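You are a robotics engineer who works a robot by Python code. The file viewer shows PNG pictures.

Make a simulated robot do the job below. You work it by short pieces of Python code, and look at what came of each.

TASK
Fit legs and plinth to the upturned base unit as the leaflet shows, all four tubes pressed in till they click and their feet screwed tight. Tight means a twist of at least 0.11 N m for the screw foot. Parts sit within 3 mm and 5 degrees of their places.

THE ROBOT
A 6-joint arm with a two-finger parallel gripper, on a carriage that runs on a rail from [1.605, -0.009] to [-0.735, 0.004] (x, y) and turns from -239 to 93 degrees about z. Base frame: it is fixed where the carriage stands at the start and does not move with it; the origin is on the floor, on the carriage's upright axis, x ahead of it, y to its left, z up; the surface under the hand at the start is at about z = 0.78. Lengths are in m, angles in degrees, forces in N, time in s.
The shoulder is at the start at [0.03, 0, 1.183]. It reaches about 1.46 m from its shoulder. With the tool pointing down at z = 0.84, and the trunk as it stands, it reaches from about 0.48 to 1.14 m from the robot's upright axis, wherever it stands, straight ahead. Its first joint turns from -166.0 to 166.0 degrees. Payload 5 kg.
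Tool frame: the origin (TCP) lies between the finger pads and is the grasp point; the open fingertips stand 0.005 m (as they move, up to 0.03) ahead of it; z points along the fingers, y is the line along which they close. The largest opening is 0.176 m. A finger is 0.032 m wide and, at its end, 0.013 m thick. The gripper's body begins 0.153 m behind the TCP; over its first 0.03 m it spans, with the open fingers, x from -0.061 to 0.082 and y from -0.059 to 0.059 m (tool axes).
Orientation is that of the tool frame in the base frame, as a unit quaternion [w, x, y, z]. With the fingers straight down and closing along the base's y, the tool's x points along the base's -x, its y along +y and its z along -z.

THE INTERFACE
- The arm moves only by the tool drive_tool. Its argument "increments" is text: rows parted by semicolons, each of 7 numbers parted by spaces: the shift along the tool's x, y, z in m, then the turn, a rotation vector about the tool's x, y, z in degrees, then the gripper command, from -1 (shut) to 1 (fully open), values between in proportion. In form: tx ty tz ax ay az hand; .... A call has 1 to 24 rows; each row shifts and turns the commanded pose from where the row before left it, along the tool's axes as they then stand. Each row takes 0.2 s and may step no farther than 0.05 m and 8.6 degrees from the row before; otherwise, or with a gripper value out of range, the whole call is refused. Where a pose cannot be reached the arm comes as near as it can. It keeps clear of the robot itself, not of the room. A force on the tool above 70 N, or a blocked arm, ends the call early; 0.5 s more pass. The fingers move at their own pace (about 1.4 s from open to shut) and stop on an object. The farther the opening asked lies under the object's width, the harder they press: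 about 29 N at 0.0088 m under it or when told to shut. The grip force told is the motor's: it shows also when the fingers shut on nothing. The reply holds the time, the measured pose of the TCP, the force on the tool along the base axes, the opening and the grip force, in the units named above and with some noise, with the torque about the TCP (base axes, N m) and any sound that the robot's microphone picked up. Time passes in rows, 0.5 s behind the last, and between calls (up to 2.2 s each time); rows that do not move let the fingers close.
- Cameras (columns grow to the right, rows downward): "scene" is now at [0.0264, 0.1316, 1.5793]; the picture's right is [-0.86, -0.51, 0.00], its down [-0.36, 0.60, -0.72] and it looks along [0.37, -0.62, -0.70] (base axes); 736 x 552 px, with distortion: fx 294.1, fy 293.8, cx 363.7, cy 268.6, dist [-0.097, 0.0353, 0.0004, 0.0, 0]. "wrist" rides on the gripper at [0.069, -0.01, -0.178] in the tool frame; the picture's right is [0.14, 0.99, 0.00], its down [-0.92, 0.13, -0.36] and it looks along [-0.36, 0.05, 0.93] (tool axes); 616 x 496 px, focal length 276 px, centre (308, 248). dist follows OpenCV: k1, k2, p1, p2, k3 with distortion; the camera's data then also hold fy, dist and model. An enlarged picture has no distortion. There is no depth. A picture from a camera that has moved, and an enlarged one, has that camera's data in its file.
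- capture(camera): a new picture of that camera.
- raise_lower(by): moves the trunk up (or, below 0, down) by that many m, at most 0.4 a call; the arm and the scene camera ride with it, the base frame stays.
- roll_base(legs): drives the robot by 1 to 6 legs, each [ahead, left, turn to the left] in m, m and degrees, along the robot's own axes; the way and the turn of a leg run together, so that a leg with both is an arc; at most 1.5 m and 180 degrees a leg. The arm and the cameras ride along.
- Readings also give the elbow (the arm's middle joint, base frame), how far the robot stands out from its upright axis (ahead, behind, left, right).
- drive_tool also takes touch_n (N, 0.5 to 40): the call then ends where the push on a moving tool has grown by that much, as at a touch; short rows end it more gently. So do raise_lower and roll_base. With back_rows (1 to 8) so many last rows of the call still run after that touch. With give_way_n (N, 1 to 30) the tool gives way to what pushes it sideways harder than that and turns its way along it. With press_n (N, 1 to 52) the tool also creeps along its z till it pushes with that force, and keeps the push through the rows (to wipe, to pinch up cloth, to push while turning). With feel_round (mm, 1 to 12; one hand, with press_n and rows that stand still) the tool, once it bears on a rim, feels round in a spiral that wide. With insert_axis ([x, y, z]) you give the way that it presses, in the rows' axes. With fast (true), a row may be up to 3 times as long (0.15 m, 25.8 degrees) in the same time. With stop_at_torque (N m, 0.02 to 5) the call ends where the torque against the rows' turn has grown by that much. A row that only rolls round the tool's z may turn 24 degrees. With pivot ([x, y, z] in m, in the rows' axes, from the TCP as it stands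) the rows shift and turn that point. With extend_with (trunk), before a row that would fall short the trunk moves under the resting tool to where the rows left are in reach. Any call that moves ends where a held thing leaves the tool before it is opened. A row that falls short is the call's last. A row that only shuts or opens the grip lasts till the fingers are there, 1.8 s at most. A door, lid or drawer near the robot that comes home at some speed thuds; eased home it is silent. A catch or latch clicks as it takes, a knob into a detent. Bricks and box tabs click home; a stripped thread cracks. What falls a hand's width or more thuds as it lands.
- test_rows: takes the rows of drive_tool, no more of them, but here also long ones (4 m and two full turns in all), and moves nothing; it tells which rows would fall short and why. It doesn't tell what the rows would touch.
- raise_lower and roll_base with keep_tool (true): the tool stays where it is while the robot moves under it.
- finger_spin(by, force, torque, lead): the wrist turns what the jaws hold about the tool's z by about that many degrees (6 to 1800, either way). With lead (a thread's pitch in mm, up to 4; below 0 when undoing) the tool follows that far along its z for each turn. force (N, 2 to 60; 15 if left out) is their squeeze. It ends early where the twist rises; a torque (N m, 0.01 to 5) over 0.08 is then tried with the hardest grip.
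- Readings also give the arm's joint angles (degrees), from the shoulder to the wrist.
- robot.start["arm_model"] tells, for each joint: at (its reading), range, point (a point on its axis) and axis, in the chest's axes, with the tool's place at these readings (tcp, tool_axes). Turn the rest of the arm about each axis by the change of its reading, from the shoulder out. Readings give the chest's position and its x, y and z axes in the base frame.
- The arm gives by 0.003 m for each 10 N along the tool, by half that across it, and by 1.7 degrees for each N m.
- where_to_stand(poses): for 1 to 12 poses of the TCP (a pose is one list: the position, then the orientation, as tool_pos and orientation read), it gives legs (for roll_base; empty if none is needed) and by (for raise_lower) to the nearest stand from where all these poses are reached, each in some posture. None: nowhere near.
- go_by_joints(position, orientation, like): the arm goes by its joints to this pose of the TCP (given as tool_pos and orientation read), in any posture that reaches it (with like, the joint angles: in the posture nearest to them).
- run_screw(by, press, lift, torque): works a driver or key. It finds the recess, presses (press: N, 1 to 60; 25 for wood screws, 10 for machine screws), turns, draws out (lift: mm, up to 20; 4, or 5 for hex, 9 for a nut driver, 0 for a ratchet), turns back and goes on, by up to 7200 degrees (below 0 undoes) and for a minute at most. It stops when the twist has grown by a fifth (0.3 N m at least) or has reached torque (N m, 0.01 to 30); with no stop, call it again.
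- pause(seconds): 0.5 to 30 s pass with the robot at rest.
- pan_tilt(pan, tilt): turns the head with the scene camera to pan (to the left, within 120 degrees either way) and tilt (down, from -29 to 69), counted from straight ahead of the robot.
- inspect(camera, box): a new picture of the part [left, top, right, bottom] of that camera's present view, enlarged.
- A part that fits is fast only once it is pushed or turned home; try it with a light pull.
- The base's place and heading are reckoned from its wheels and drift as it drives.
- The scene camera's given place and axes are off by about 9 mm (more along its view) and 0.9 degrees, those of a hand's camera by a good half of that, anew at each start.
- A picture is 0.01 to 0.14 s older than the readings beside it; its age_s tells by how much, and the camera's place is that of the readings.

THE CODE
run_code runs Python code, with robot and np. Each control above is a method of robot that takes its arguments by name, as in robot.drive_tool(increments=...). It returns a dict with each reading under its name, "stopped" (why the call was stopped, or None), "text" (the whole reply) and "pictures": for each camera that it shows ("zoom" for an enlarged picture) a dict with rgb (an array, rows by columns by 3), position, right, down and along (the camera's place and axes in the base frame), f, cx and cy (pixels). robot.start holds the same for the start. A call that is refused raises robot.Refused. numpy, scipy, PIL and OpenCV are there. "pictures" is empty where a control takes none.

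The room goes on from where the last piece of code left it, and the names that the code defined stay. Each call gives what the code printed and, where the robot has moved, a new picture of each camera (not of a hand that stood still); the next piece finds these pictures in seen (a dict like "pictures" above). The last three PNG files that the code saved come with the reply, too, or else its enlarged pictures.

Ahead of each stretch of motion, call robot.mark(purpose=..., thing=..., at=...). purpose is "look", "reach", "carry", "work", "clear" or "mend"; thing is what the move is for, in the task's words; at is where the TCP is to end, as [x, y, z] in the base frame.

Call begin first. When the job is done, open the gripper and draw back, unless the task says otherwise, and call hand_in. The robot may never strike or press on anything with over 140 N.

Request:
begin()

```text
The code runs in /workdir/runs/start0.
time: 0.0
tool_pos: [0.2344, -0.7189, 1.1164]
orientation: [0.001, 0.0, 1.0, 0.0]
wrist_force: [0.5, 0.7, 0.1]
torque: [-0.01, 0.03, -0.03]
grip_width: 0.1759
grip_force: 0.1
joint angles: [74.1, 29.9, 0.0, 101.0, 0.0, 49.1, -74.1]
elbow: [0.1299, -0.3501, 1.7232]
trunk travel left (down, up): [-0.15, 0.2]
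robot x, y, heading: [-0.0024, -0.0004, -0.1]
stands out: [1.836, 0.966, 0.329, 0.839]
chest position: [0.0008, -0.0008, 1.183]
chest axes: [[1.0, 0.0, 0.0], [0.0, 1.0, 0.0], [0.0, 0.0, 1.0]]
head pan, tilt: [-59.4, 44.2]
at 0 s; pictures: scene, wrist
```

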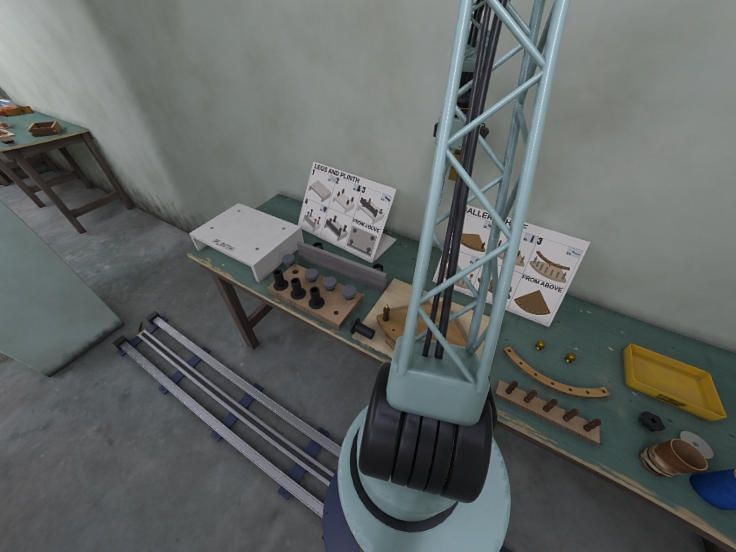

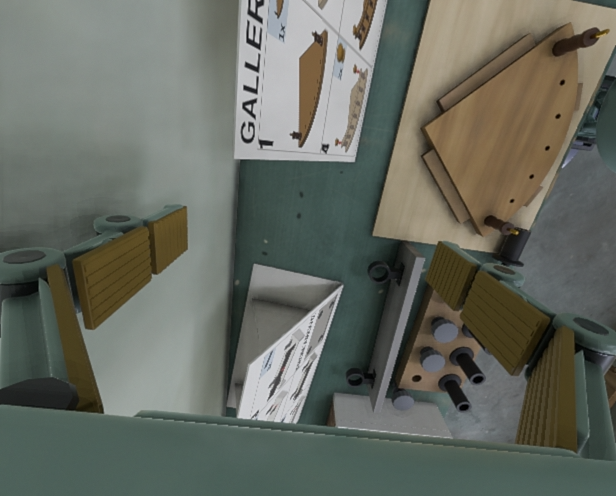

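```python
print(robot.start.keys())
print(robot.start['text'])
print(robot.start['arm_model'])
for k,v in robot.start['pictures'].items():
    print(k,{a:b for a,b in v.items() if a!='rgb'})
r=robot.inspect(camera='scene',box=[290,150,410,270])
r=robot.inspect(camera='scene',box=[180,190,320,300])
r=robot.inspect(camera='scene',box=[260,230,400,350])
```

```text
dict_keys(['stopped', 'text', 'time', 'tool_pos', 'orientation', 'wrist_force', 'torque', 'grip_width', 'grip_force', 'joint angles', 'elbow', 'trunk travel left (down, up)', 'robot x, y, heading', 'stands out', 'chest position', 'chest axes', 'head pan, tilt', 'pictures', 'arm_model'])
time: 0.0
tool_pos: [0.2344, -0.7189, 1.1164]
orientation: [0.001, 0.0, 1.0, 0.0]
wrist_force: [0.5, 0.7, 0.1]
torque: [-0.01, 0.03, -0.03]
grip_width: 0.1759
grip_force: 0.1
joint angles: [74.1, 29.9, 0.0, 101.0, 0.0, 49.1, -74.1]
elbow: [0.1299, -0.3501, 1.7232]
trunk travel left (down, up): [-0.15, 0.2]
robot x, y, heading: [-0.0024, -0.0004, -0.1]
stands out: [1.836, 0.966, 0.329, 0.839]
chest position: [0.0008, -0.0008, 1.183]
chest axes: [[1.0, 0.0, 0.0], [0.0, 1.0, 0.0], [0.0, 0.0, 1.0]]
head pan, tilt: [-59.4, 44.2]
{'at': [74.1, 29.9, 0.0, 101.01, 0.0, 49.09, -74.1], 'range': [[-164.0, 164.0], [-84.0, 118.0], [0.0, 0.0], [2.0, 147.0], [-164.0, 164.0], [-115.0, 115.0], [-172.0, 172.0]], 'point': [[0.03, 0.0, -0.178], [0.03, 0.0, 0.0], [0.0566, -0.0934, 0.1689], [0.1294, -0.349, 0.5407], [0.1686, -0.4867, 0.4761], [0.2348, -0.7192, 0.2667], [0.2348, -0.7192, 0.1967]], 'axis': [[0.0, 0.0, -1.0], [0.9618, 0.2739, 0.0], [0.0, 0.0, 0.0], [0.9618, 0.2739, 0.0], [0.207, -0.7269, -0.6548], [0.9617, 0.2739, 0.0], [0.0, 0.0, -1.0]], 'slides': [False, False, False, False, False, False, False], 'tcp': [0.2348, -0.7192, -0.0663], 'tool_axes':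 [[-1.0, -0.0001, 0.0], [-0.0001, 1.0, 0.0], [0.0, 0.0, -1.0]]}
scene {'position': array([0.0264, 0.1316, 1.5793]), 'right': array([-0.8605, -0.5095,  0.    ]), 'down': array([-0.3553,  0.6   , -0.7168]), 'along': array([ 0.3652, -0.6168, -0.6973]), 'f': 294.1, 'cx': 363.7, 'cy': 268.6, 'fy': 293.8, 'dist': array([-0.097 ,  0.0353,  0.0004,  0.    ,  0.    ]), 'model': 'radial', 'age_s': 0.032}
wrist {'position': array([ 0.1658, -0.728 ,  1.2941]), 'right': array([-0.1372,  0.9906,  0.0017]), 'down': array([0.9231, 0.1273, 0.3629]), 'along': array([ 0.3592,  0.0513, -0.9318]), 'f': 275.8, 'cx': 308.0, 'cy': 248.0, 'age_s': 0.037}
at 0 s; pictures: 002_zoom.png, 003_zoom.png, 004_zoom.png
```

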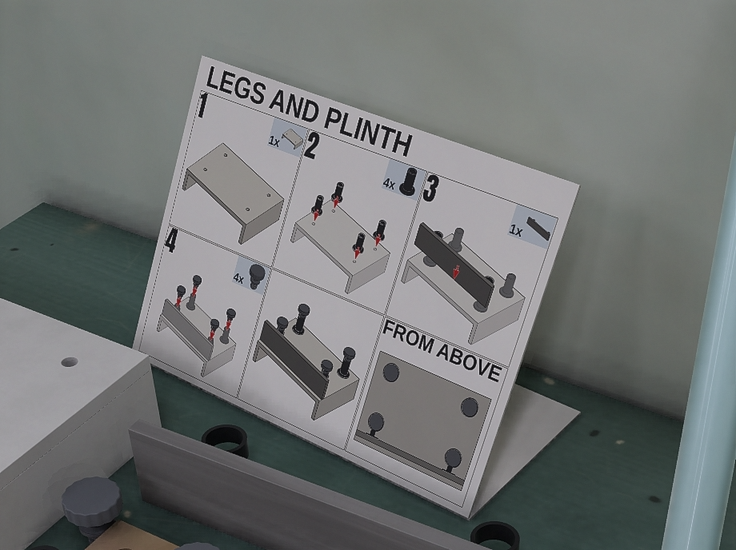

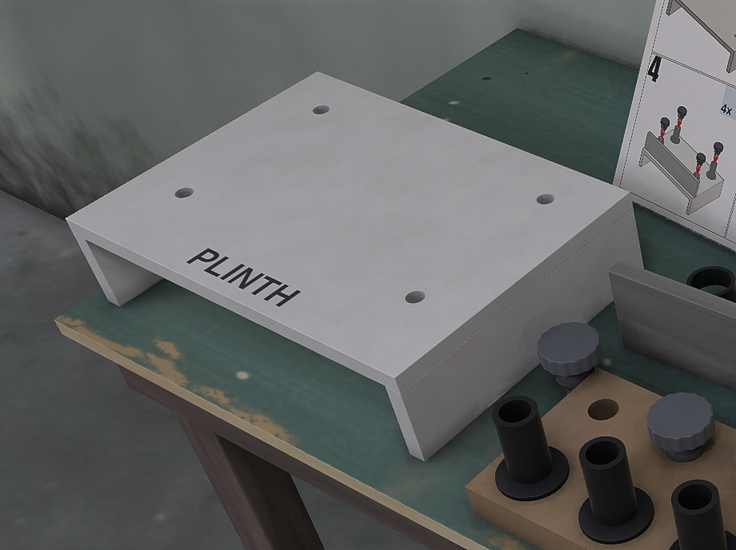

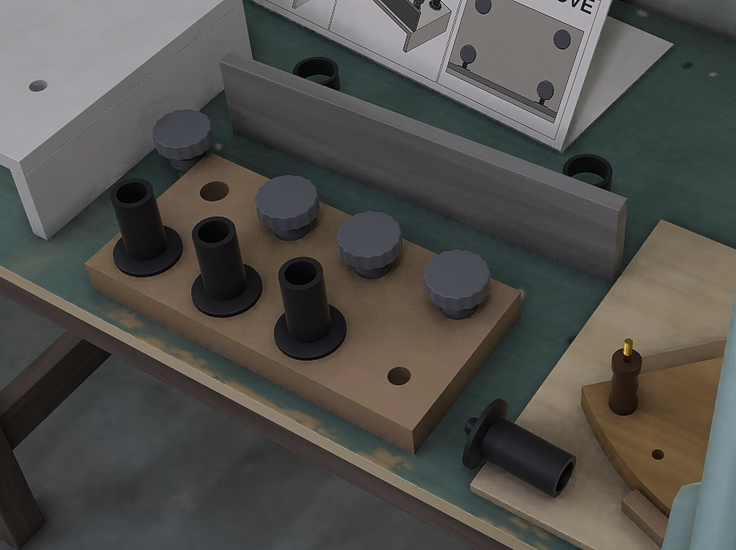

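```python
r=robot.inspect(camera='scene',box=[325,165,400,225])
r=robot.inspect(camera='scene',box=[298,195,365,250])
r=robot.inspect(camera='scene',box=[335,210,395,265])
```

```text
at 0 s; pictures: 005_zoom.png, 006_zoom.png, 007_zoom.png
```

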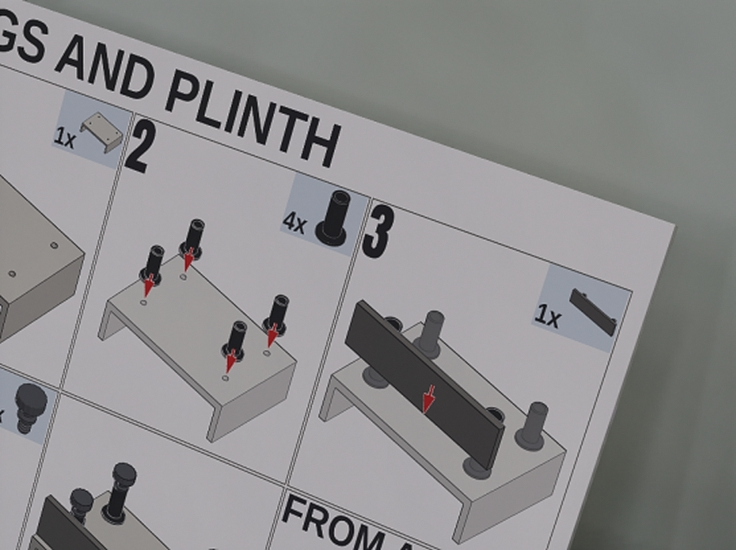

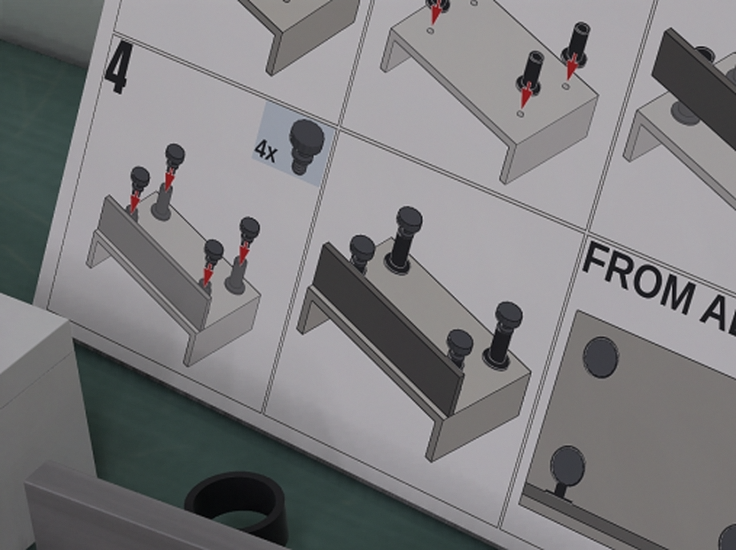

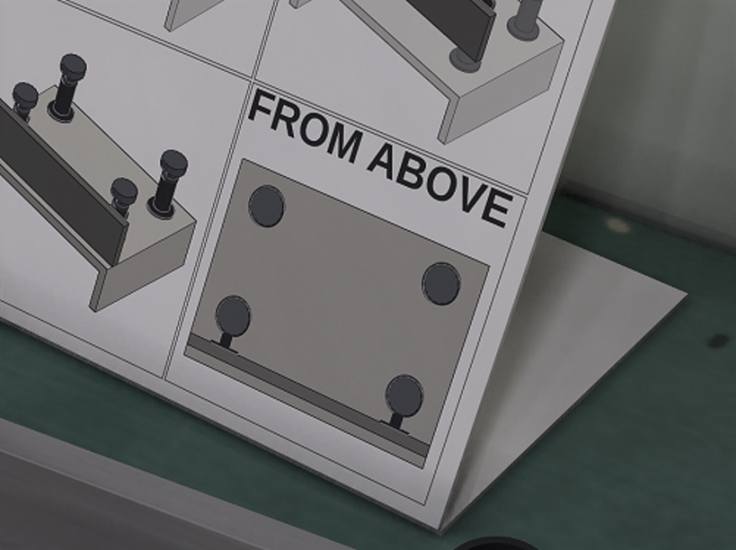

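```python
import numpy as np, cv2
from PIL import Image
from scipy.spatial.transform import Rotation as Rot
np.set_printoptions(precision=4,suppress=True)
def ray(p,u,v):
    f=p['f']; fy=p.get('fy',f)
    if p.get('dist') is not None and np.any(p['dist']):
        K=np.array([[f,0,p['cx']],[0,fy,p['cy']],[0,0,1]])
        x,y=cv2.undistortPoints(np.array([[[u,v]]],float),K,np.array(p['dist'],float))[0,0]
    else:
        x,y=(u-p['cx'])/f,(v-p['cy'])/fy
    d=np.array(p['along'])+x*np.array(p['right'])+y*np.array(p['down'])
    return np.array(p['position']),d/np.linalg.norm(d)
def onz(p,u,v,z):
    o,d=ray(p,u,v); return o+d*(z-o[2])/d[2]
def proj(p,X):
    X=np.atleast_2d(X)-np.array(p['position'])
    x=X@np.array(p['right']);y=X@np.array(p['down']);z=X@np.array(p['along'])
    x=x/z;y=y/z
    if p.get('dist') is not None and np.any(p['dist']):
        k1,k2,p1,p2,k3=p['dist'];r2=x*x+y*y;c=1+k1*r2+k2*r2**2+k3*r2**3
        x,y=x*c+2*p1*x*y+p2*(r2+2*x*x),y*c+p1*(r2+2*y*y)+2*p2*x*y
    return np.stack([p['f']*x+p['cx'],p.get('fy',p['f'])*y+p['cy']],1)
def zoom(cam,box):
    return robot.inspect(camera=cam,box=[int(b) for b in box])['pictures']['zoom']
ZA=zoom('scene',[180,190,320,300]); ZB=zoom('scene',[260,230,400,350])
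print({a:b for a,b in ZA.items() if a!='rgb'})
print('table front edge', onz(ZA,56,320,.78), onz(ZA,518,28,.78))
print('unit feet',onz(ZA,120,307,.78),onz(ZA,424,461,.78))
for z in [.84,.85,.86,.87]:
    print(z,[onz(ZA,*uv,z) for uv in [(66,219),(397,378),(631,194),(317,71)]])
    print('holes',[onz(ZA,*uv,z) for uv in [(184,192),(415,297),(545,199),(321,109)]])
print('rack bottom', onz(ZB,416,452,.78),onz(ZB,88,288,.78),onz(ZB,521,319,.78))
for z in [.80,.81]:
  print('rack top', onz(ZB,414,425,z),onz(ZB,85,263,z),onz(ZB,522,292,z),onz(ZB,206,154,z))
  print('holes', onz(ZB,399,376,z),onz(ZB,214,190,z))
```

```text
{'position': array([0.0264, 0.1316, 1.5793]), 'right': array([-0.8605, -0.5095,  0.    ]), 'down': array([-0.3553,  0.6   , -0.7168]), 'along': array([ 0.3652, -0.6168, -0.6973]), 'f': 1412.5, 'cx': 932.5, 'cy': 393.9, 'age_s': 0.032}
table front edge [ 1.1382 -0.2706  0.78  ] [ 1.1352 -0.8413  0.78  ]
unit feet [ 1.1057 -0.3097  0.78  ] [ 0.7456 -0.3109  0.78  ]
0.84 [array([ 1.1648, -0.3283,  0.84  ]), array([ 0.7723, -0.3301,  0.84  ]), array([ 0.7698, -0.6041,  0.84  ]), array([ 1.1648, -0.6056,  0.84  ])]
holes [array([ 1.1101, -0.406 ,  0.84  ]), array([ 0.8304, -0.406 ,  0.84  ]), array([ 0.8298, -0.56  ,  0.84  ]), array([ 1.109 , -0.5602,  0.84  ])]
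0.85 [array([ 1.1494, -0.3221,  0.85  ]), array([ 0.7623, -0.3238,  0.85  ]), array([ 0.7597, -0.5942,  0.85  ]), array([ 1.1494, -0.5957,  0.85  ])]
holes [array([ 1.0955, -0.3988,  0.85  ]), array([ 0.8195, -0.3987,  0.85  ]), array([ 0.819 , -0.5507,  0.85  ]), array([ 1.0944, -0.5509,  0.85  ])]
0.86 [array([ 1.134 , -0.3158,  0.86  ]), array([ 0.7522, -0.3176,  0.86  ]), array([ 0.7497, -0.5842,  0.86  ]), array([ 1.134 , -0.5857,  0.86  ])]
holes [array([ 1.0808, -0.3915,  0.86  ]), array([ 0.8086, -0.3914,  0.86  ]), array([ 0.8081, -0.5413,  0.86  ]), array([ 1.0797, -0.5415,  0.86  ])]
0.87 [array([ 1.1186, -0.3096,  0.87  ]), array([ 0.7421, -0.3113,  0.87  ]), array([ 0.7396, -0.5743,  0.87  ]), array([ 1.1186, -0.5757,  0.87  ])]
holes [array([ 1.0662, -0.3842,  0.87  ]), array([ 0.7978, -0.3842,  0.87  ]), array([ 0.7972, -0.532 ,  0.87  ]), array([ 1.0651, -0.5322,  0.87  ])]
rack bottom [ 0.3673 -0.2941  0.78  ] [ 0.6785 -0.2892  0.78  ] [ 0.3654 -0.4375  0.78  ]
rack top [ 0.3726 -0.3014  0.8   ] [ 0.6828 -0.2968  0.8   ] [ 0.3701 -0.4469  0.8   ] [ 0.6831 -0.4428  0.8   ]
holes [ 0.4062 -0.3316  0.8   ] [ 0.6485 -0.4122  0.8   ]
rack top [ 0.3682 -0.2959  0.81  ] [ 0.6743 -0.2913  0.81  ] [ 0.3657 -0.4394  0.81  ] [ 0.6747 -0.4354  0.81  ]
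holes [ 0.4013 -0.3256  0.81  ] [ 0.6406 -0.4053  0.81  ]
at 0 s; pictures: 008_zoom.png, 009_zoom.png
```

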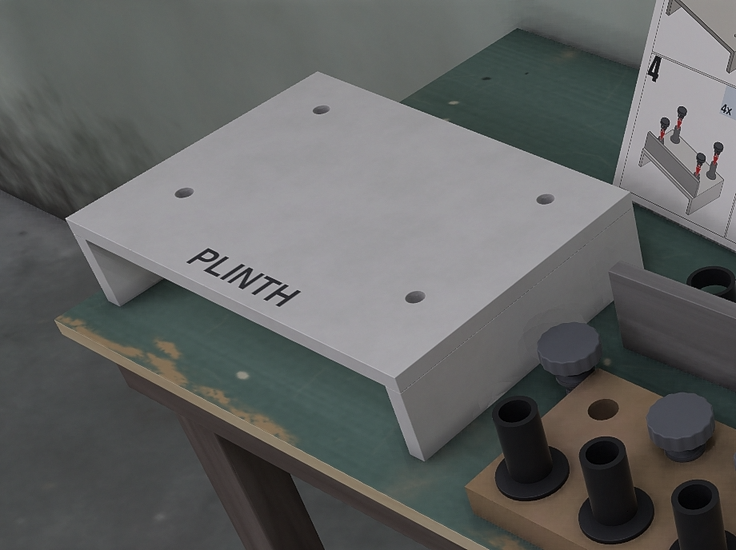

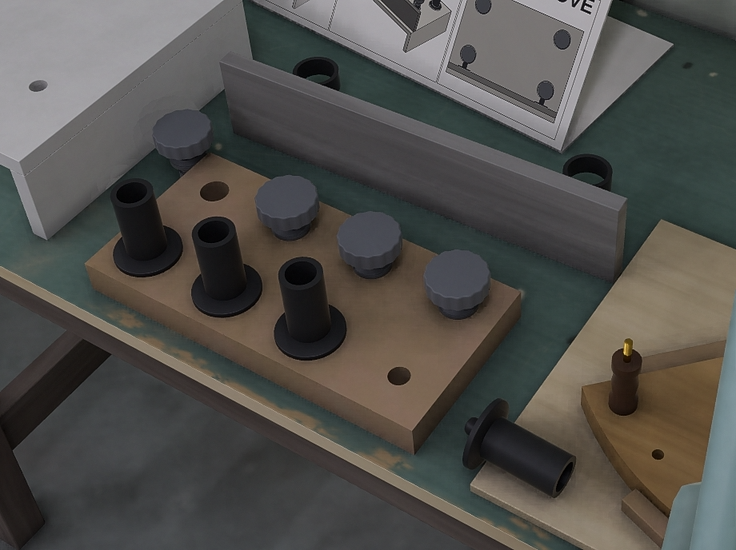

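```python
WA=zoom('wrist',[330,230,500,430]); WB=zoom('wrist',[470,195,560,285]); ZC=zoom('scene',[330,295,410,355])
print({a:b for a,b in WA.items() if a!='rgb'},WA['rgb'].shape)
```

```text
{'position': array([ 0.1658, -0.728 ,  1.2941]), 'right': array([-0.1372,  0.9906,  0.0017]), 'down': array([0.9231, 0.1273, 0.3629]), 'along': array([ 0.3592,  0.0513, -0.9318]), 'f': 684.1, 'cx': 42.6, 'cy': 44.6, 'age_s': 0.037} (496, 616, 3)
at 0 s; pictures: 010_zoom.png, 011_zoom.png, 012_zoom.png
```

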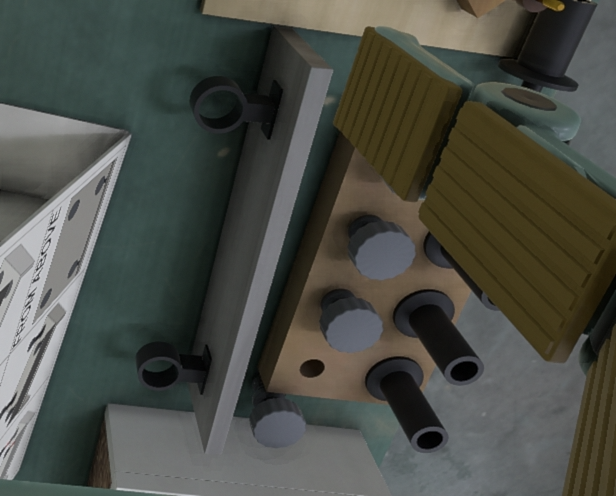

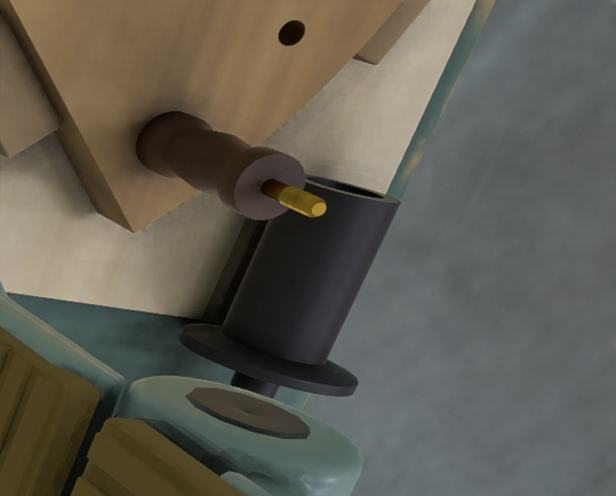

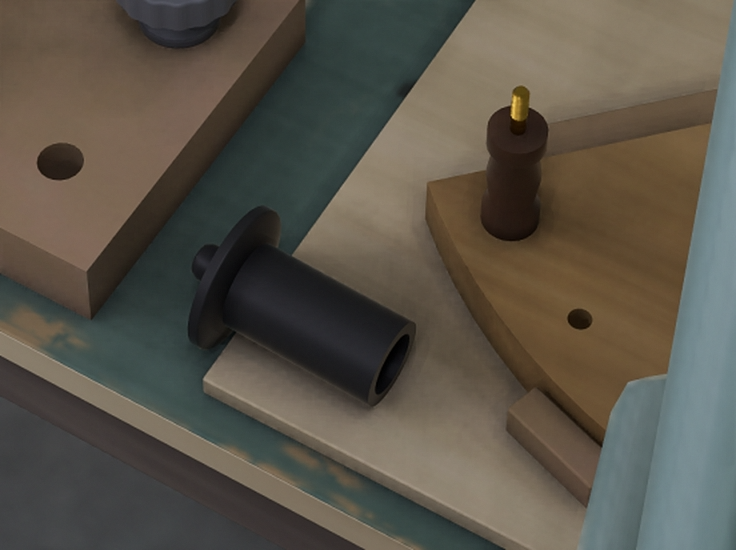

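```python
def tri(obs):
    A=np.zeros((3,3));b=np.zeros(3);rs=[]
    for p,u,v in obs:
        o,d=ray(p,u,v);M=np.eye(3)-np.outer(d,d);A+=M;b+=M@o;rs.append((o,M))
    X=np.linalg.solve(A,b)
    return X,[round(1000*np.linalg.norm(M@(X-o)),1) for o,M in rs]
print('tube1 top',tri([(ZB,134,192),(WA,429,438)]))
print('tube2 top',tri([(ZB,214,232),(WA,464,369)]))
print('hole foot',tri([(ZB,214,190),(WA,312,368)]))
print('foot loose',tri([(ZB,183,128),(WA,279,424)]))
print('foot2',tri([(ZB,287,199),(WA,352,326)]))
print('foot3',tri([(ZB,370,237),(WA,384,253)]))
print('ring a',tri([(ZB,588,168),(WA,221,108)]))
print('ring b',tri([(ZB,316,70),(WA,160,372)]))
print('plinth top corners',tri([(ZB,627,198),(WA,311,67)]),tri([(ZB,619,211),(WA,333,70)]),tri([(ZB,231,53),(WA,205,451)]),tri([(ZB,221,61),(WA,221,453)]))
print('plinth bottom',onz(ZB,617,281,.78),onz(WA,274,25,.78))
print('spindle tip',tri([(ZC,521,91),(WB,319,209)]))
print('small hole',tri([(ZC,580,319),(WB,291,32)]))
print('shelf corner',tri([(ZC,427,183),(WB,134,232)]))
print('lying open',tri([(ZC,392,363),(WB,345,190)]))
print('lying flange',tri([(ZC,238,278),(WB,269,358)]))
print('board corner',tri([(ZB,661,220),(WA,203,13)]))
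print('leaflet corner',tri([(ZB,560,150),(WA,129,132)]))
down=[0,0,1,0]
for P in [[0.48,-0.33,0.85],[0.4,-0.41,0.85],[0.64,-0.33,0.85],[0.8,-0.384,0.92],[1.066,-0.532,0.92],[1.066,-0.532,1.05]]:
    print(P,robot.where_to_stand(poses=[P+down])['text'])
print(robot.where_to_stand(poses=[P+down for P in [[0.48,-0.33,0.85],[0.4,-0.41,0.85],[0.64,-0.33,0.85],[0.8,-0.384,0.92],[1.066,-0.532,0.92],[1.066,-0.532,1.05]]]))
```

```text
tube1 top (array([ 0.6405, -0.3287,  0.8728]), [np.float64(0.4), np.float64(0.4)])
tube2 top (array([ 0.5614, -0.3273,  0.8731]), [np.float64(0.2), np.float64(0.2)])
hole foot (array([ 0.6416, -0.4065,  0.8076]), [np.float64(0.6), np.float64(0.6)])
foot loose (array([ 0.6913, -0.433 ,  0.8314]), [np.float64(2.2), np.float64(2.2)])
foot2 (array([ 0.5608, -0.4064,  0.8387]), [np.float64(0.6), np.float64(0.6)])
foot3 (array([ 0.481 , -0.4053,  0.8408]), [np.float64(0.7), np.float64(0.7)])
ring a (array([ 0.3761, -0.5631,  0.8337]), [np.float64(0.5), np.float64(0.5)])
ring b (array([ 0.6451, -0.5545,  0.8286]), [np.float64(1.2), np.float64(1.2)])
plinth top corners (array([ 0.3217, -0.5207,  0.8647]), [np.float64(0.8), np.float64(0.8)]) (array([ 0.3211, -0.5054,  0.8649]), [np.float64(1.4), np.float64(1.4)]) (array([ 0.6977, -0.508 ,  0.8593]), [np.float64(0.3), np.float64(0.3)]) (array([ 0.6968, -0.494 ,  0.8606]), [np.float64(0.4), np.float64(0.4)])
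plinth bottom [ 0.3194 -0.5104  0.78  ] [ 0.3221 -0.519   0.78  ]
spindle tip (array([ 0.2523, -0.3847,  0.8829]), [np.float64(2.0), np.float64(2.0)])
small hole (array([ 0.2122, -0.359 ,  0.8127]), [np.float64(2.0), np.float64(2.0)])
shelf corner (array([ 0.2843, -0.3833,  0.8118]), [np.float64(1.6), np.float64(1.6)])
lying open (array([ 0.2609, -0.315 ,  0.8066]), [np.float64(2.4), np.float64(2.4)])
lying flange (array([ 0.3229, -0.317 ,  0.808 ]), [np.float64(2.0), np.float64(2.0)])
board corner (array([ 0.3163, -0.5804,  0.7899]), [np.float64(0.7), np.float64(0.7)])
leaflet corner (array([ 0.4315, -0.6169,  0.7839]), [np.float64(0.6), np.float64(0.6)])
[0.48, -0.33, 0.85] legs: []
by: 0.0
[0.4, -0.41, 0.85] legs: []
by: 0.0
[0.64, -0.33, 0.85] legs: []
by: 0.0
[0.8, -0.384, 0.92] legs: []
by: 0.0
[1.066, -0.532, 0.92] legs: [[0.3057, -0.0018, 0.0]]
by: 0.0
[1.066, -0.532, 1.05] legs: [[0.3684, -0.0022, 0.0]]
by: 0.0
{'stopped': None, 'text': 'legs: [[0.1557, -0.0009, 0.0]]\nby: 0.0', 'legs': [[0.1557, -0.0009, 0.0]], 'by': 0.0, 'pictures': {}}
at 0 s; pictures: scene, wrist
```

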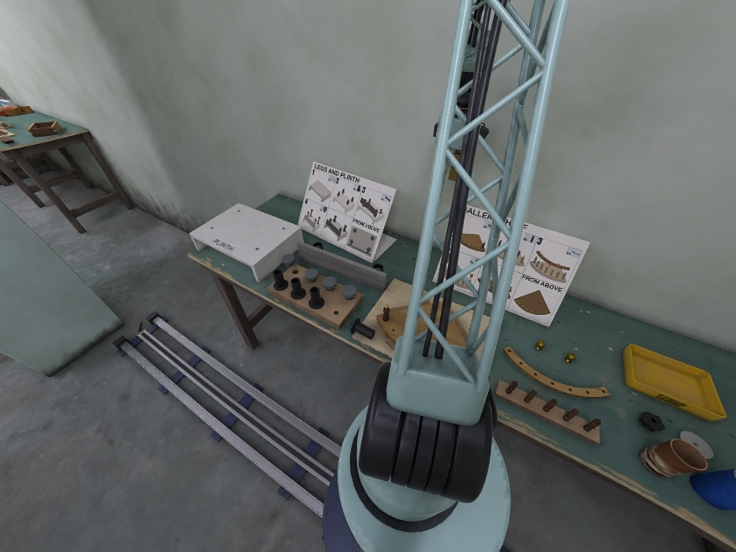

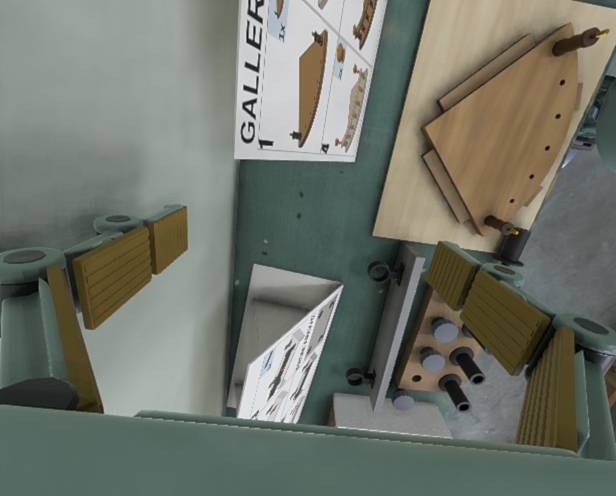

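```python
from scipy.optimize import least_squares
from scipy.spatial.transform import Slerp
AM=robot.start['arm_model']
def q2R(q): return Rot.from_quat([q[1],q[2],q[3],q[0]]).as_matrix()
def R2q(R):
    x,y,z,w=Rot.from_matrix(R).as_quat(); return [w,x,y,z]
RD=np.diag([-1.,1,-1])
def Rz(a): return Rot.from_euler('z',a,degrees=True).as_matrix()
def Ry(a): return Rot.from_euler('y',a,degrees=True).as_matrix()
def Rx(a): return Rot.from_euler('x',a,degrees=True).as_matrix()
def fk(j,chest=np.array([0,0,1.183]),pts=False):
    R=np.eye(3);t=np.zeros(3);P=[]
    for i in range(7):
        p=np.array(AM['point'][i]);P.append(R@p+t+chest)
        if i==2: continue
        a=np.array(AM['axis'][i]);a=a/np.linalg.norm(a)
        Ri=Rot.from_rotvec(a*np.radians(j[i]-AM['at'][i])).as_matrix()
        t=R@(p-Ri@p)+t;R=R@Ri
    out=(R@np.array(AM['tcp'])+t+chest, R@np.array(AM['tool_axes']).T)
    return out+(P,) if pts else out
def ik(p,R,j0,chest=np.array([0,0,1.183])):
    idx=[0,1,3,4,5,6]
    def f(x):
        j=np.zeros(7);j[idx]=x;a,b=fk(j,chest)
        return np.r_[(a-p)*10,Rot.from_matrix(b@R.T).as_rotvec(),1e-5*(x-np.array(j0)[idx])]
    s=least_squares(f,np.array(j0,float)[idx]);j=np.zeros(7);j[idx]=s.x
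    return j,np.linalg.norm(s.fun[:6])
S={'r':robot.start}
LOG=[]
def upd(r,show=True):
    if 'tool_pos' in r: S['r']=r; LOG.append({k:v for k,v in r.items() if k!='pictures'})
    if show: print(r['text'])
    return r
def pose(): return np.array(S['r']['tool_pos']),q2R(S['r']['orientation'])
def g(w): return float(np.clip(w/0.088-1,-1,1))
def rows_from(poses,grips,start=None):
    p,R=start or pose();rows=[]
    for (p2,R2),gg in zip(poses,grips):
        t=R.T@(p2-p);a=np.degrees(Rot.from_matrix(R.T@R2).as_rotvec())
        rows.append('%.5f %.5f %.5f %.3f %.3f %.3f %.4f'%(*t,*a,gg));p,R=p2,R2
    return rows
def path(way,R1=None,start=None,vmax=0.045,amax=7.8,rad=0.05,rspan=(0,1),ease=2.5):
    """smooth path through rounded corners; orientation blended over rspan of the length"""
    p0,R0=start or pose(); R1=R0 if R1 is None else R1
    W=[p0]+[np.array(w,float) for w in way]; P=[W[0]]
    for i in range(1,len(W)-1):
        a,b,c=W[i-1],W[i],W[i+1];la,lc=np.linalg.norm(b-a),np.linalg.norm(c-b)
        ra=min(rad,la*(0.5 if i>1 else 0.7));rc=min(rad,lc*(0.5 if i<len(W)-2 else 0.7))
        s=b+(a-b)*ra/la;e=b+(c-b)*rc/lc
        P+= [(1-u)**2*s+2*u*(1-u)*b+u*u*e for u in np.linspace(0,1,15)]
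    P.append(W[-1]);P=np.array(P)
    L=np.r_[0,np.cumsum(np.linalg.norm(np.diff(P,axis=0),axis=1)+1e-9)]
    u=np.linspace(0,1,801);Q=np.stack([np.interp(u*L[-1],L,P[:,k]) for k in range(3)],1)
    w=np.clip((u-rspan[0])/(rspan[1]-rspan[0]),0,1)
    rv=Rot.from_matrix(R1@R0.T).as_rotvec();ang=np.degrees(np.linalg.norm(rv))
    c=np.r_[0,np.cumsum(np.maximum(np.diff(u)*L[-1]/vmax,np.diff(w)*ang/amax))]
    n=max(1,int(np.ceil(c[-1])))
    while True:
        k=np.arange(n)+.5;v=np.minimum(1,np.minimum(k+.3,n-k+.3)/ease)
        if v.sum()>=c[-1]: break
        n+=1
    s=np.cumsum(v)/v.sum()*c[-1];uu=np.interp(s,c,u)
    return [(np.array([np.interp(x,u,Q[:,k]) for k in range(3)]),Rot.from_rotvec(rv*np.interp(x,u,w)).as_matrix()@R0) for x in uu]
def drive(ps,grip,test=False,show=True,**kw):
    gs=grip if isinstance(grip,(list,np.ndarray)) else [grip]*len(ps)
    rows=rows_from(ps,gs)
    if test:
        print(len(rows),robot.test_rows(increments='; '.join(rows[:24]))['text']);return
    for i in range(0,len(rows),24):
        r=upd(robot.drive_tool(increments='; '.join(rows[i:i+24]),**kw),show and i+24>=len(rows))
        if r['stopped']: print('STOPPED',r['stopped']);break
    return r
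J0=robot.start['joint angles']
for P in [[0.48,-0.327,0.86],[0.56,-0.327,0.86],[0.8,-0.384,0.92],[0.8,-0.532,0.92]]:
    print(P,ik(np.array(P),RD,J0))
ZD=zoom('scene',[290,150,410,270])
# leaflet: bottom corners on the table, top corners
bl,br=onz(ZD,133,348,.783),onz(ZD,470,517,.783);print(bl,br,onz(ZD,580,411,.78))
for z in [.95,1.0,1.05]: print(z,onz(ZD,202,56,z),onz(ZD,578,184,z))
ps=path([[0.44,-0.40,1.08],[0.48,-0.327,0.97]],RD,rad=0.1)
drive(ps,g(0.07),test=True)
```

```text
[0.48, -0.327, 0.86] (array([ 35.9993,  39.7782,   0.    , 132.7213,  -0.0071,   7.5005,
       -35.9869]), np.float64(1.999148127344992e-06))
[0.56, -0.327, 0.86] (array([ 31.6685,  41.6479,   0.    , 124.3586,  -0.0034,  13.9936,
       -31.6598]), np.float64(1.3273510311477436e-06))
[0.8, -0.384, 0.92] (array([ 26.5005,  48.677 ,   0.    ,  90.2688,  -0.0003,  41.0542,
       -26.4946]), np.float64(5.954964045486993e-07))
[0.8, -0.532, 0.92] (array([ 34.636 ,  53.9969,   0.    ,  77.1254,   0.    ,  48.8776,
       -34.6303]), np.float64(4.795292097634944e-07))
[ 0.8519 -0.6648  0.783 ] [ 0.4312 -0.6198  0.783 ] [ 0.4149 -0.8082  0.78  ]
0.95 [ 0.9674 -0.9613  0.95  ] [ 0.4859 -0.9189  0.95  ]
1.0 [ 0.8927 -0.8745  1.    ] [ 0.4494 -0.8354  1.    ]
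1.05 [ 0.8179 -0.7876  1.05  ] [ 0.4129 -0.752   1.05  ]
14 every row is in reach
at 0 s; pictures: scene, wrist, 021_zoom.png
```

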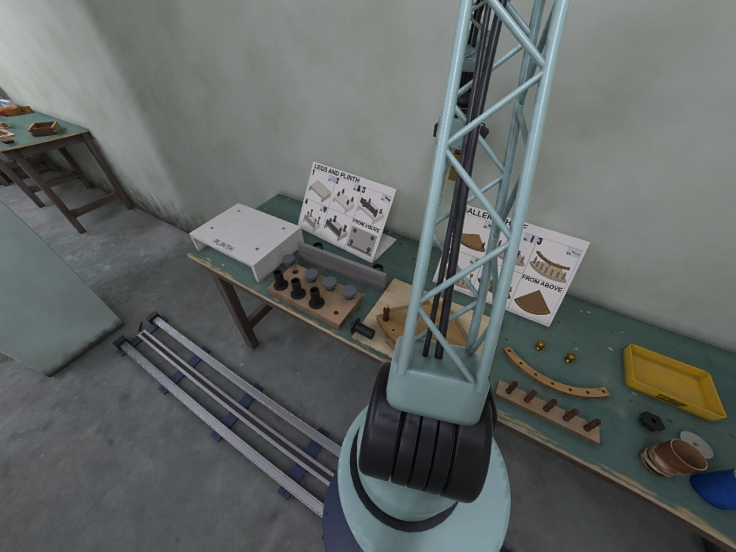

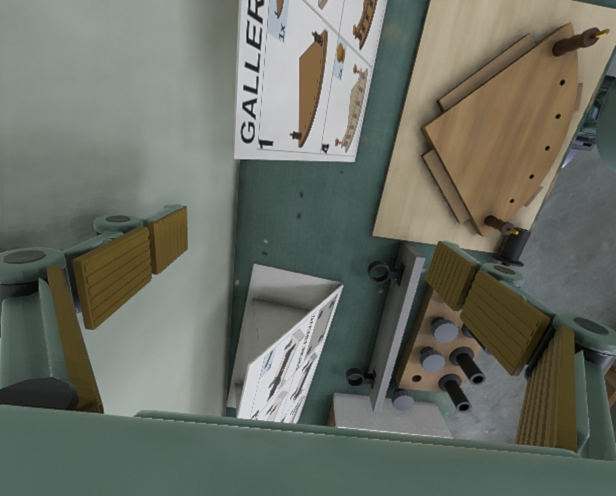

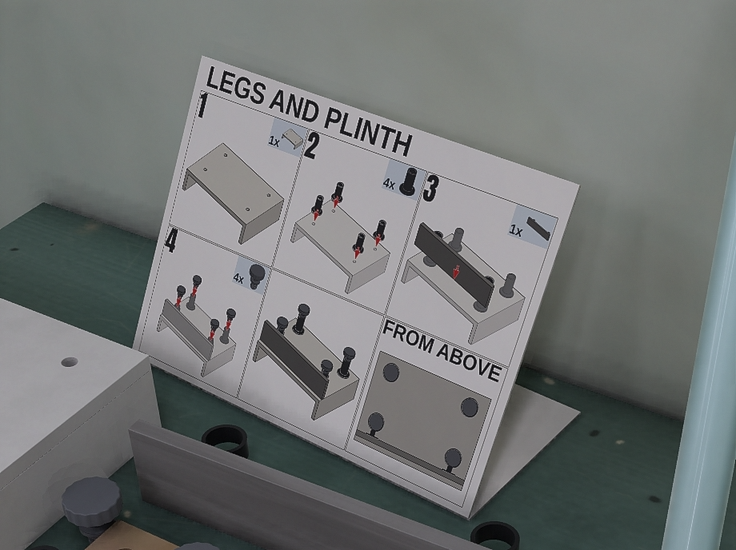

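```python
ZE=zoom('scene',[255,235,345,303]); W0=robot.capture(camera='wrist')['pictures']['wrist']; S0=robot.capture(camera='scene')['pictures']['scene']
robot.mark(purpose='reach',thing='first tube',at=[0.48,-0.327,0.865])
ps=path([[0.44,-0.39,1.07],[0.48,-0.327,0.96]],RD,rad=0.1)
r=drive(ps,g(0.066))
```

```text
time: 3.3
tool_pos: [0.4799, -0.3272, 0.9604]
orientation: [-0.004, 0.001, 1.0, -0.003]
wrist_force: [0.2, 0.2, 0.0]
torque: [0.03, -0.06, 0.01]
grip_width: 0.0659
grip_force: 0.1
joint angles: [35.7, 30.0, 0.0, 131.3, -1.5, 19.0, -34.2]
elbow: [0.3239, -0.2115, 1.7236]
joints allow a turn about the tool's z of: [210.0, -130.0]
trunk travel left (down, up): [-0.15, 0.2]
robot x, y, heading: [-0.0024, -0.0004, -0.1]
stands out: [1.836, 0.966, 0.329, 0.393]
chest position: [0.0007, -0.0009, 1.183]
chest axes: [[1.0, -0.0001, 0.0001], [0.0001, 1.0, 0.0001], [-0.0001, -0.0001, 1.0]]
head pan, tilt: [-59.4, 44.2]
at 3 s; pictures: scene, wrist, 024_zoom.png
```

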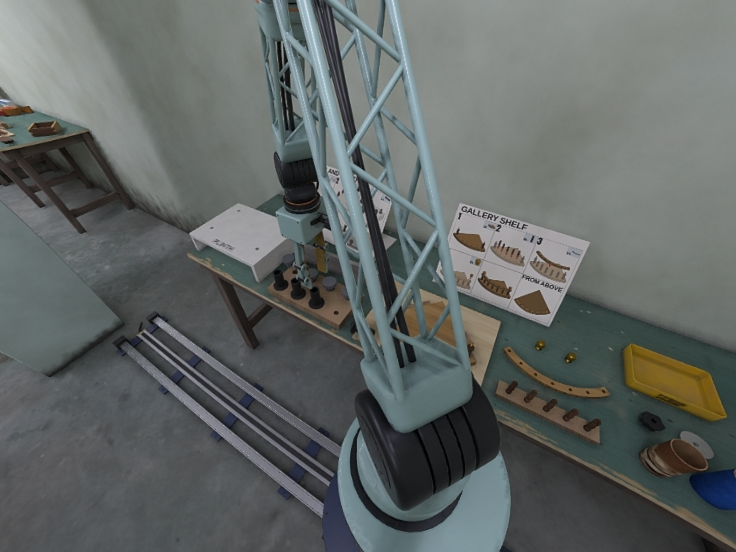

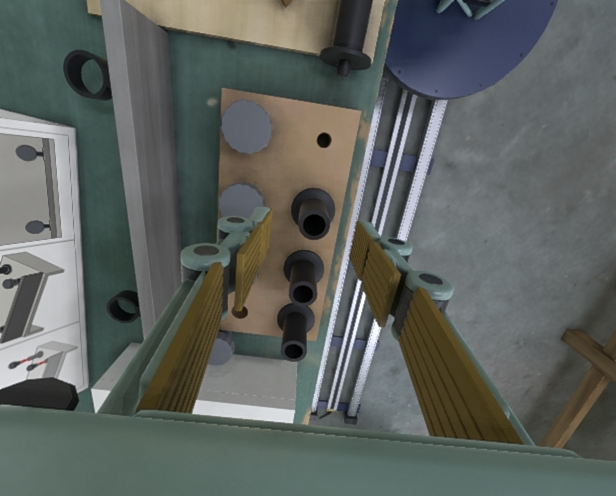

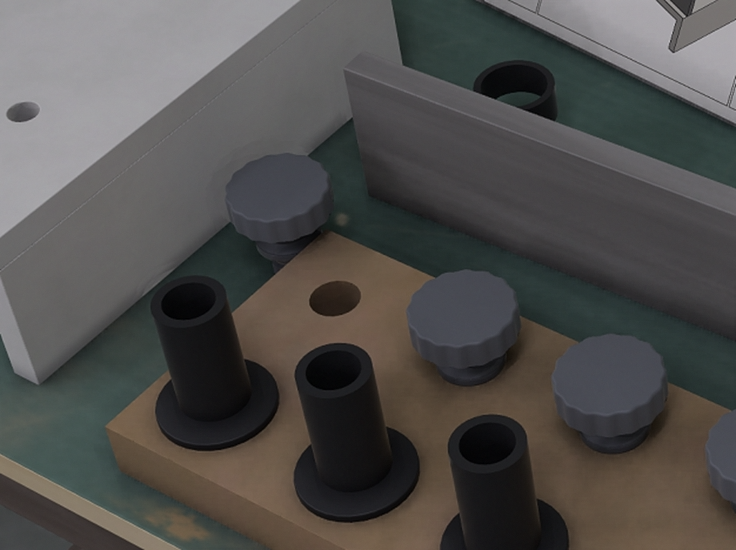

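```python
W1=seen['wrist'];P1=pose()
W1a=zoom('wrist',[225,170,405,315]); W1b=zoom('wrist',[205,260,335,370]); S1a=zoom('scene',[260,195,360,310])
for p in (W1,W1a): print({a:b for a,b in p.items() if a!='rgb'})
```

```text
{'position': array([ 0.4122, -0.3359,  1.1381]), 'right': array([-0.1376,  0.9904, -0.0024]), 'down': array([0.9264, 0.1295, 0.3536]), 'along': array([ 0.3506,  0.0465, -0.9354]), 'f': 275.8, 'cx': 308.0, 'cy': 248.0, 'age_s': 0.036}
{'position': array([ 0.4122, -0.3359,  1.1381]), 'right': array([-0.1376,  0.9904, -0.0024]), 'down': array([0.9264, 0.1295, 0.3536]), 'along': array([ 0.3506,  0.0465, -0.9354]), 'f': 943.6, 'cx': 284.1, 'cy': 266.8, 'age_s': 0.036}
at 3 s; pictures: 029_zoom.png, 030_zoom.png, 031_zoom.png
```

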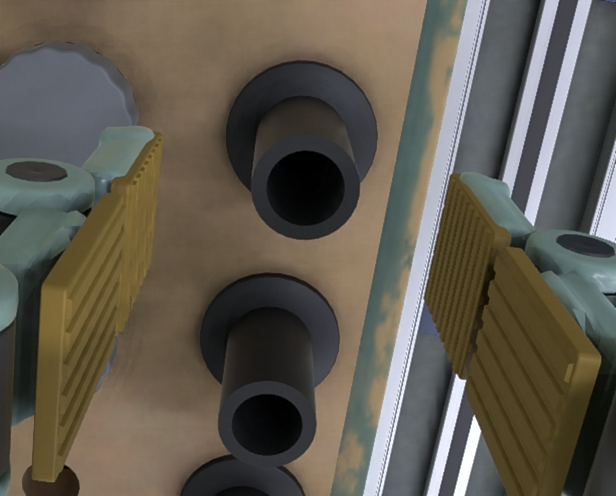

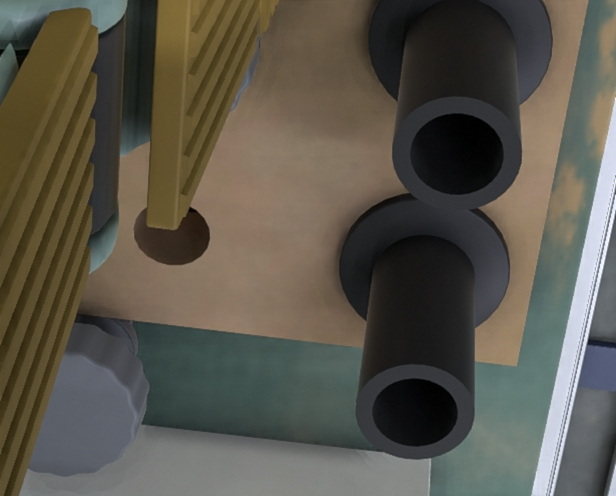

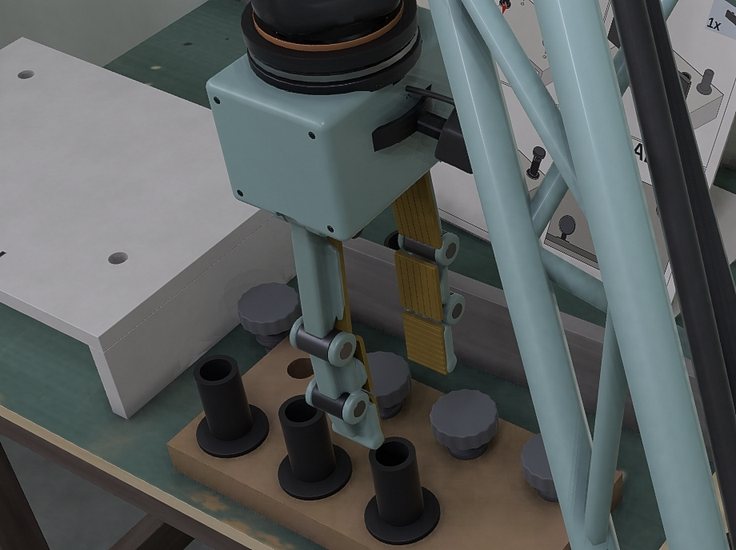

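```python
W1c=zoom('wrist',[260,0,400,112]); W1d=zoom('wrist',[210,85,350,197]); W1e=zoom('wrist',[40,20,180,132])
```

```text
at 3 s; pictures: 032_zoom.png, 033_zoom.png, 034_zoom.png
```

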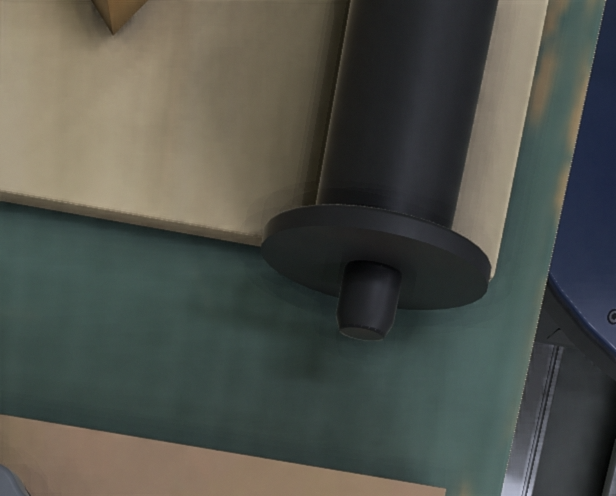

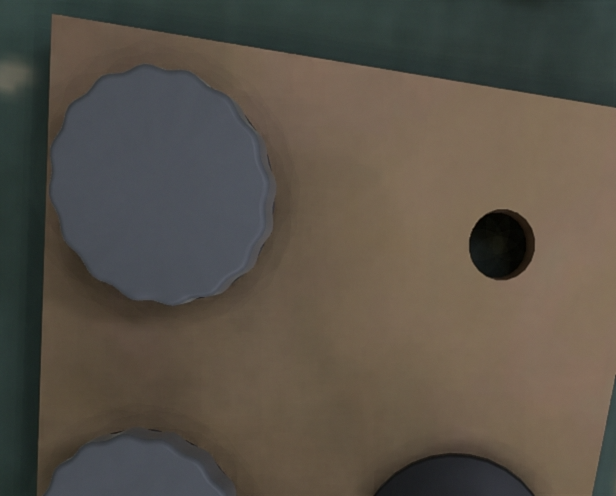

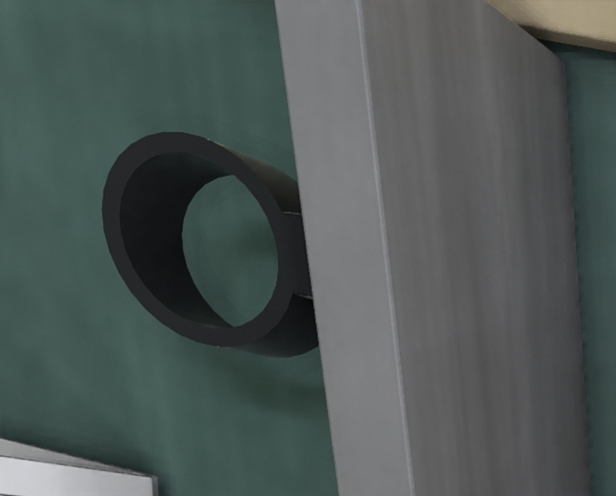

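```python
from scipy.ndimage import map_coordinates, gaussian_filter
def circ(p,uv,z,r,band=0.002,arc=(0,360),sign=0,fixr=False,n=120,it=3,dbg=None):
    """fit a level circle at height z; sign=+1: brighter outside"""
    im=gaussian_filter(np.sqrt(p['rgb'].astype(float)),(0.8,0.8,0))
    c=onz(p,*uv,z) if len(uv)==2 else np.array([uv[0],uv[1],z])
    for k in range(it):
        th=np.radians(np.linspace(*arc,n,endpoint=False));s=np.linspace(-band,band,61);E=[]
        for t in th:
            d=np.array([np.cos(t),np.sin(t),0]);X=c+np.outer(r+s,d);q=proj(p,X)
            if q.min()<1 or q[:,0].max()>im.shape[1]-2 or q[:,1].max()>im.shape[0]-2: continue
            v=np.stack([map_coordinates(im[...,ch],[q[:,1],q[:,0]],order=1) for ch in range(3)],1)
            gr=np.gradient(gaussian_filter(v,(1.2,0)),axis=0)
            m=np.linalg.norm(gr,axis=1) if sign==0 else sign*gr.sum(1)
            i=np.argmax(m[2:-2])+2;E.append(X[i])
        E=np.array(E)
        f=lambda x:np.linalg.norm(E[:,:2]-x[:2],axis=1)-(r if fixr else x[2])
        so=least_squares(f,[c[0],c[1],r],loss='cauchy',f_scale=0.00015)
        c=np.array([so.x[0],so.x[1],z]);r=r if fixr else so.x[2];band=max(band*0.6,0.0007)
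    if dbg is not None:
        for q in proj(p,E): cv2.circle(dbg,(int(round(q[0])),int(round(q[1]))),1,(255,0,0),-1)
    return c,round(r,5),round(1000*np.median(np.abs(f(so.x))),3)
def cobs(p,*a,**k):
    c,r,e=circ(p,*a,**k);return (p,*proj(p,c)[0])
def totool(p,P):
    q=dict(p);t,R=P
    q['position']=R.T@(np.array(p['position'])-t)
    for k in('right','down','along'): q[k]=R.T@np.array(p[k])
    return q
T1a=totool(W1a,P1);print({k:T1a[k] for k in('position','right','down','along')})
d=W1a['rgb'].copy()
print('t3 inner',circ(W1a,(305,187),.873,.011,sign=1,dbg=d),'flange',circ(W1a,(302,135),.812,.026,sign=1,arc=(60,300),dbg=d))
print('t2 inner',circ(W1a,(267,424),.873,.011,sign=1,dbg=d),'flange',circ(W1a,(270,340),.812,.026,sign=1,arc=(60,300),dbg=d))
print('t3 outer',circ(W1a,(305,187),.873,.015,sign=1,arc=(-70,70),dbg=d))
print('t1 inner',circ(W1b,(415,412),.873,.011,sign=1))
print('t2',tri([cobs(W1a,(267,424),.873,.011,sign=1),cobs(WA,(464,369),.873,.011,sign=1)]),tri([cobs(W1a,(267,424),.873,.011,sign=1),cobs(ZE,(334,371),.873,.011,sign=1)]))
print('t1',tri([cobs(W1b,(415,412),.873,.011,sign=1),cobs(WA,(429,438),.873,.011,sign=1)]),tri([cobs(W1b,(415,412),.873,.011,sign=1),cobs(ZE,(188,302),.873,.011,sign=1)]))
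print('t3',tri([cobs(W1a,(305,187),.873,.011,sign=1),cobs(ZE,(487,443),.873,.011,sign=1)]))
print('rack hole',circ(W1d,(502,244),.807,.0085,sign=1))
def onplane(p,u,v,n,c):
    o,d=ray(p,u,v);n=np.array(n,float);return o+d*(c-o@n)/(d@n)
print('pad L',[onplane(T1a,*uv,[0,1,0],-0.033) for uv in [(162,135),(151,268),(128,182),(121,330)]])
print('pad R',[onplane(T1a,*uv,[0,1,0],0.033) for uv in [(451,176),(425,300),(497,232),(459,377)]])
Image.fromarray(d).save('d.png')
```

```text
{'position': array([ 0.0691, -0.0099, -0.1771]), 'right': array([ 0.1396,  0.9901, -0.0024]), 'down': array([-0.9233,  0.1292, -0.3618]), 'along': array([-0.358 ,  0.0528,  0.9323])}
t3 inner (array([ 0.4865, -0.32  ,  0.873 ]), np.float64(0.01129), np.float64(0.041)) flange (array([ 0.4854, -0.3205,  0.812 ]), np.float64(0.02669), np.float64(0.069))
t2 inner (array([ 0.566 , -0.3209,  0.873 ]), np.float64(0.01122), np.float64(0.048)) flange (array([ 0.5638, -0.3213,  0.812 ]), np.float64(0.02665), np.float64(0.102))
t3 outer (array([ 0.4864, -0.3201,  0.873 ]), np.float64(0.01584), np.float64(0.031))
t1 inner (array([ 0.6451, -0.3216,  0.873 ]), np.float64(0.01121), np.float64(0.051))
t2 (array([ 0.5697, -0.3204,  0.8663]), [np.float64(0.2), np.float64(0.2)]) (array([ 0.5583, -0.3219,  0.882 ]), [np.float64(2.2), np.float64(2.2)])
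t1 (array([ 0.6507, -0.321 ,  0.8657]), [np.float64(0.6), np.float64(0.6)]) (array([ 0.6359, -0.3221,  0.8819]), [np.float64(1.1), np.float64(1.1)])
t3 (array([ 0.4814, -0.322 ,  0.8804]), [np.float64(3.3), np.float64(3.3)])
rack hole (array([ 0.4062, -0.3195,  0.807 ]), np.float64(0.00835), np.float64(0.044))
pad L [array([ 0.008 , -0.033 ,  0.0662]), array([-0.0318, -0.033 ,  0.0713]), array([ 0.0129, -0.033 ,  0.0048]), array([-0.0244, -0.033 ,  0.0142])]
pad R [array([0.0204, 0.033 , 0.0153]), array([-0.0082,  0.033 ,  0.0151]), array([ 0.0229,  0.033 , -0.0277]), array([-0.006 ,  0.033 , -0.0253])]
at 3 s; pictures: d.png
```

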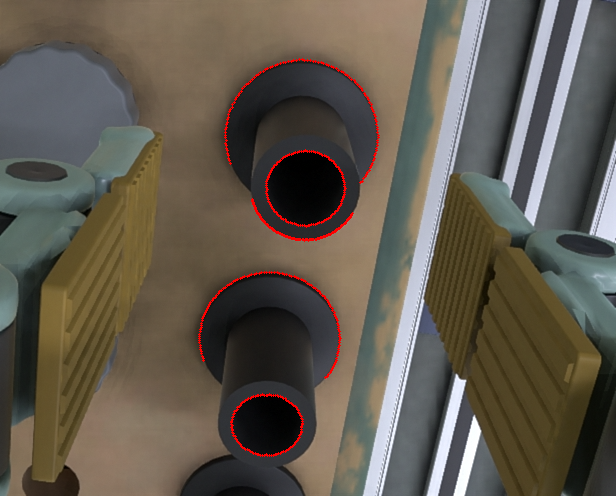

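```python
W1L=zoom('wrist',[205,200,305,280]); W1R=zoom('wrist',[335,212,435,292])
Image.fromarray(cv2.resize(W0['rgb'][190:290,130:230],None,fx=7,fy=7,interpolation=cv2.INTER_CUBIC)).save('a.png')
Image.fromarray(W1L['rgb']).resize((1232,992),Image.BICUBIC).save('b.png')
Image.fromarray(W1R['rgb']).resize((1232,992),Image.BICUBIC).save('c.png')
```

```text
at 3 s; pictures: a.png, b.png, c.png
```

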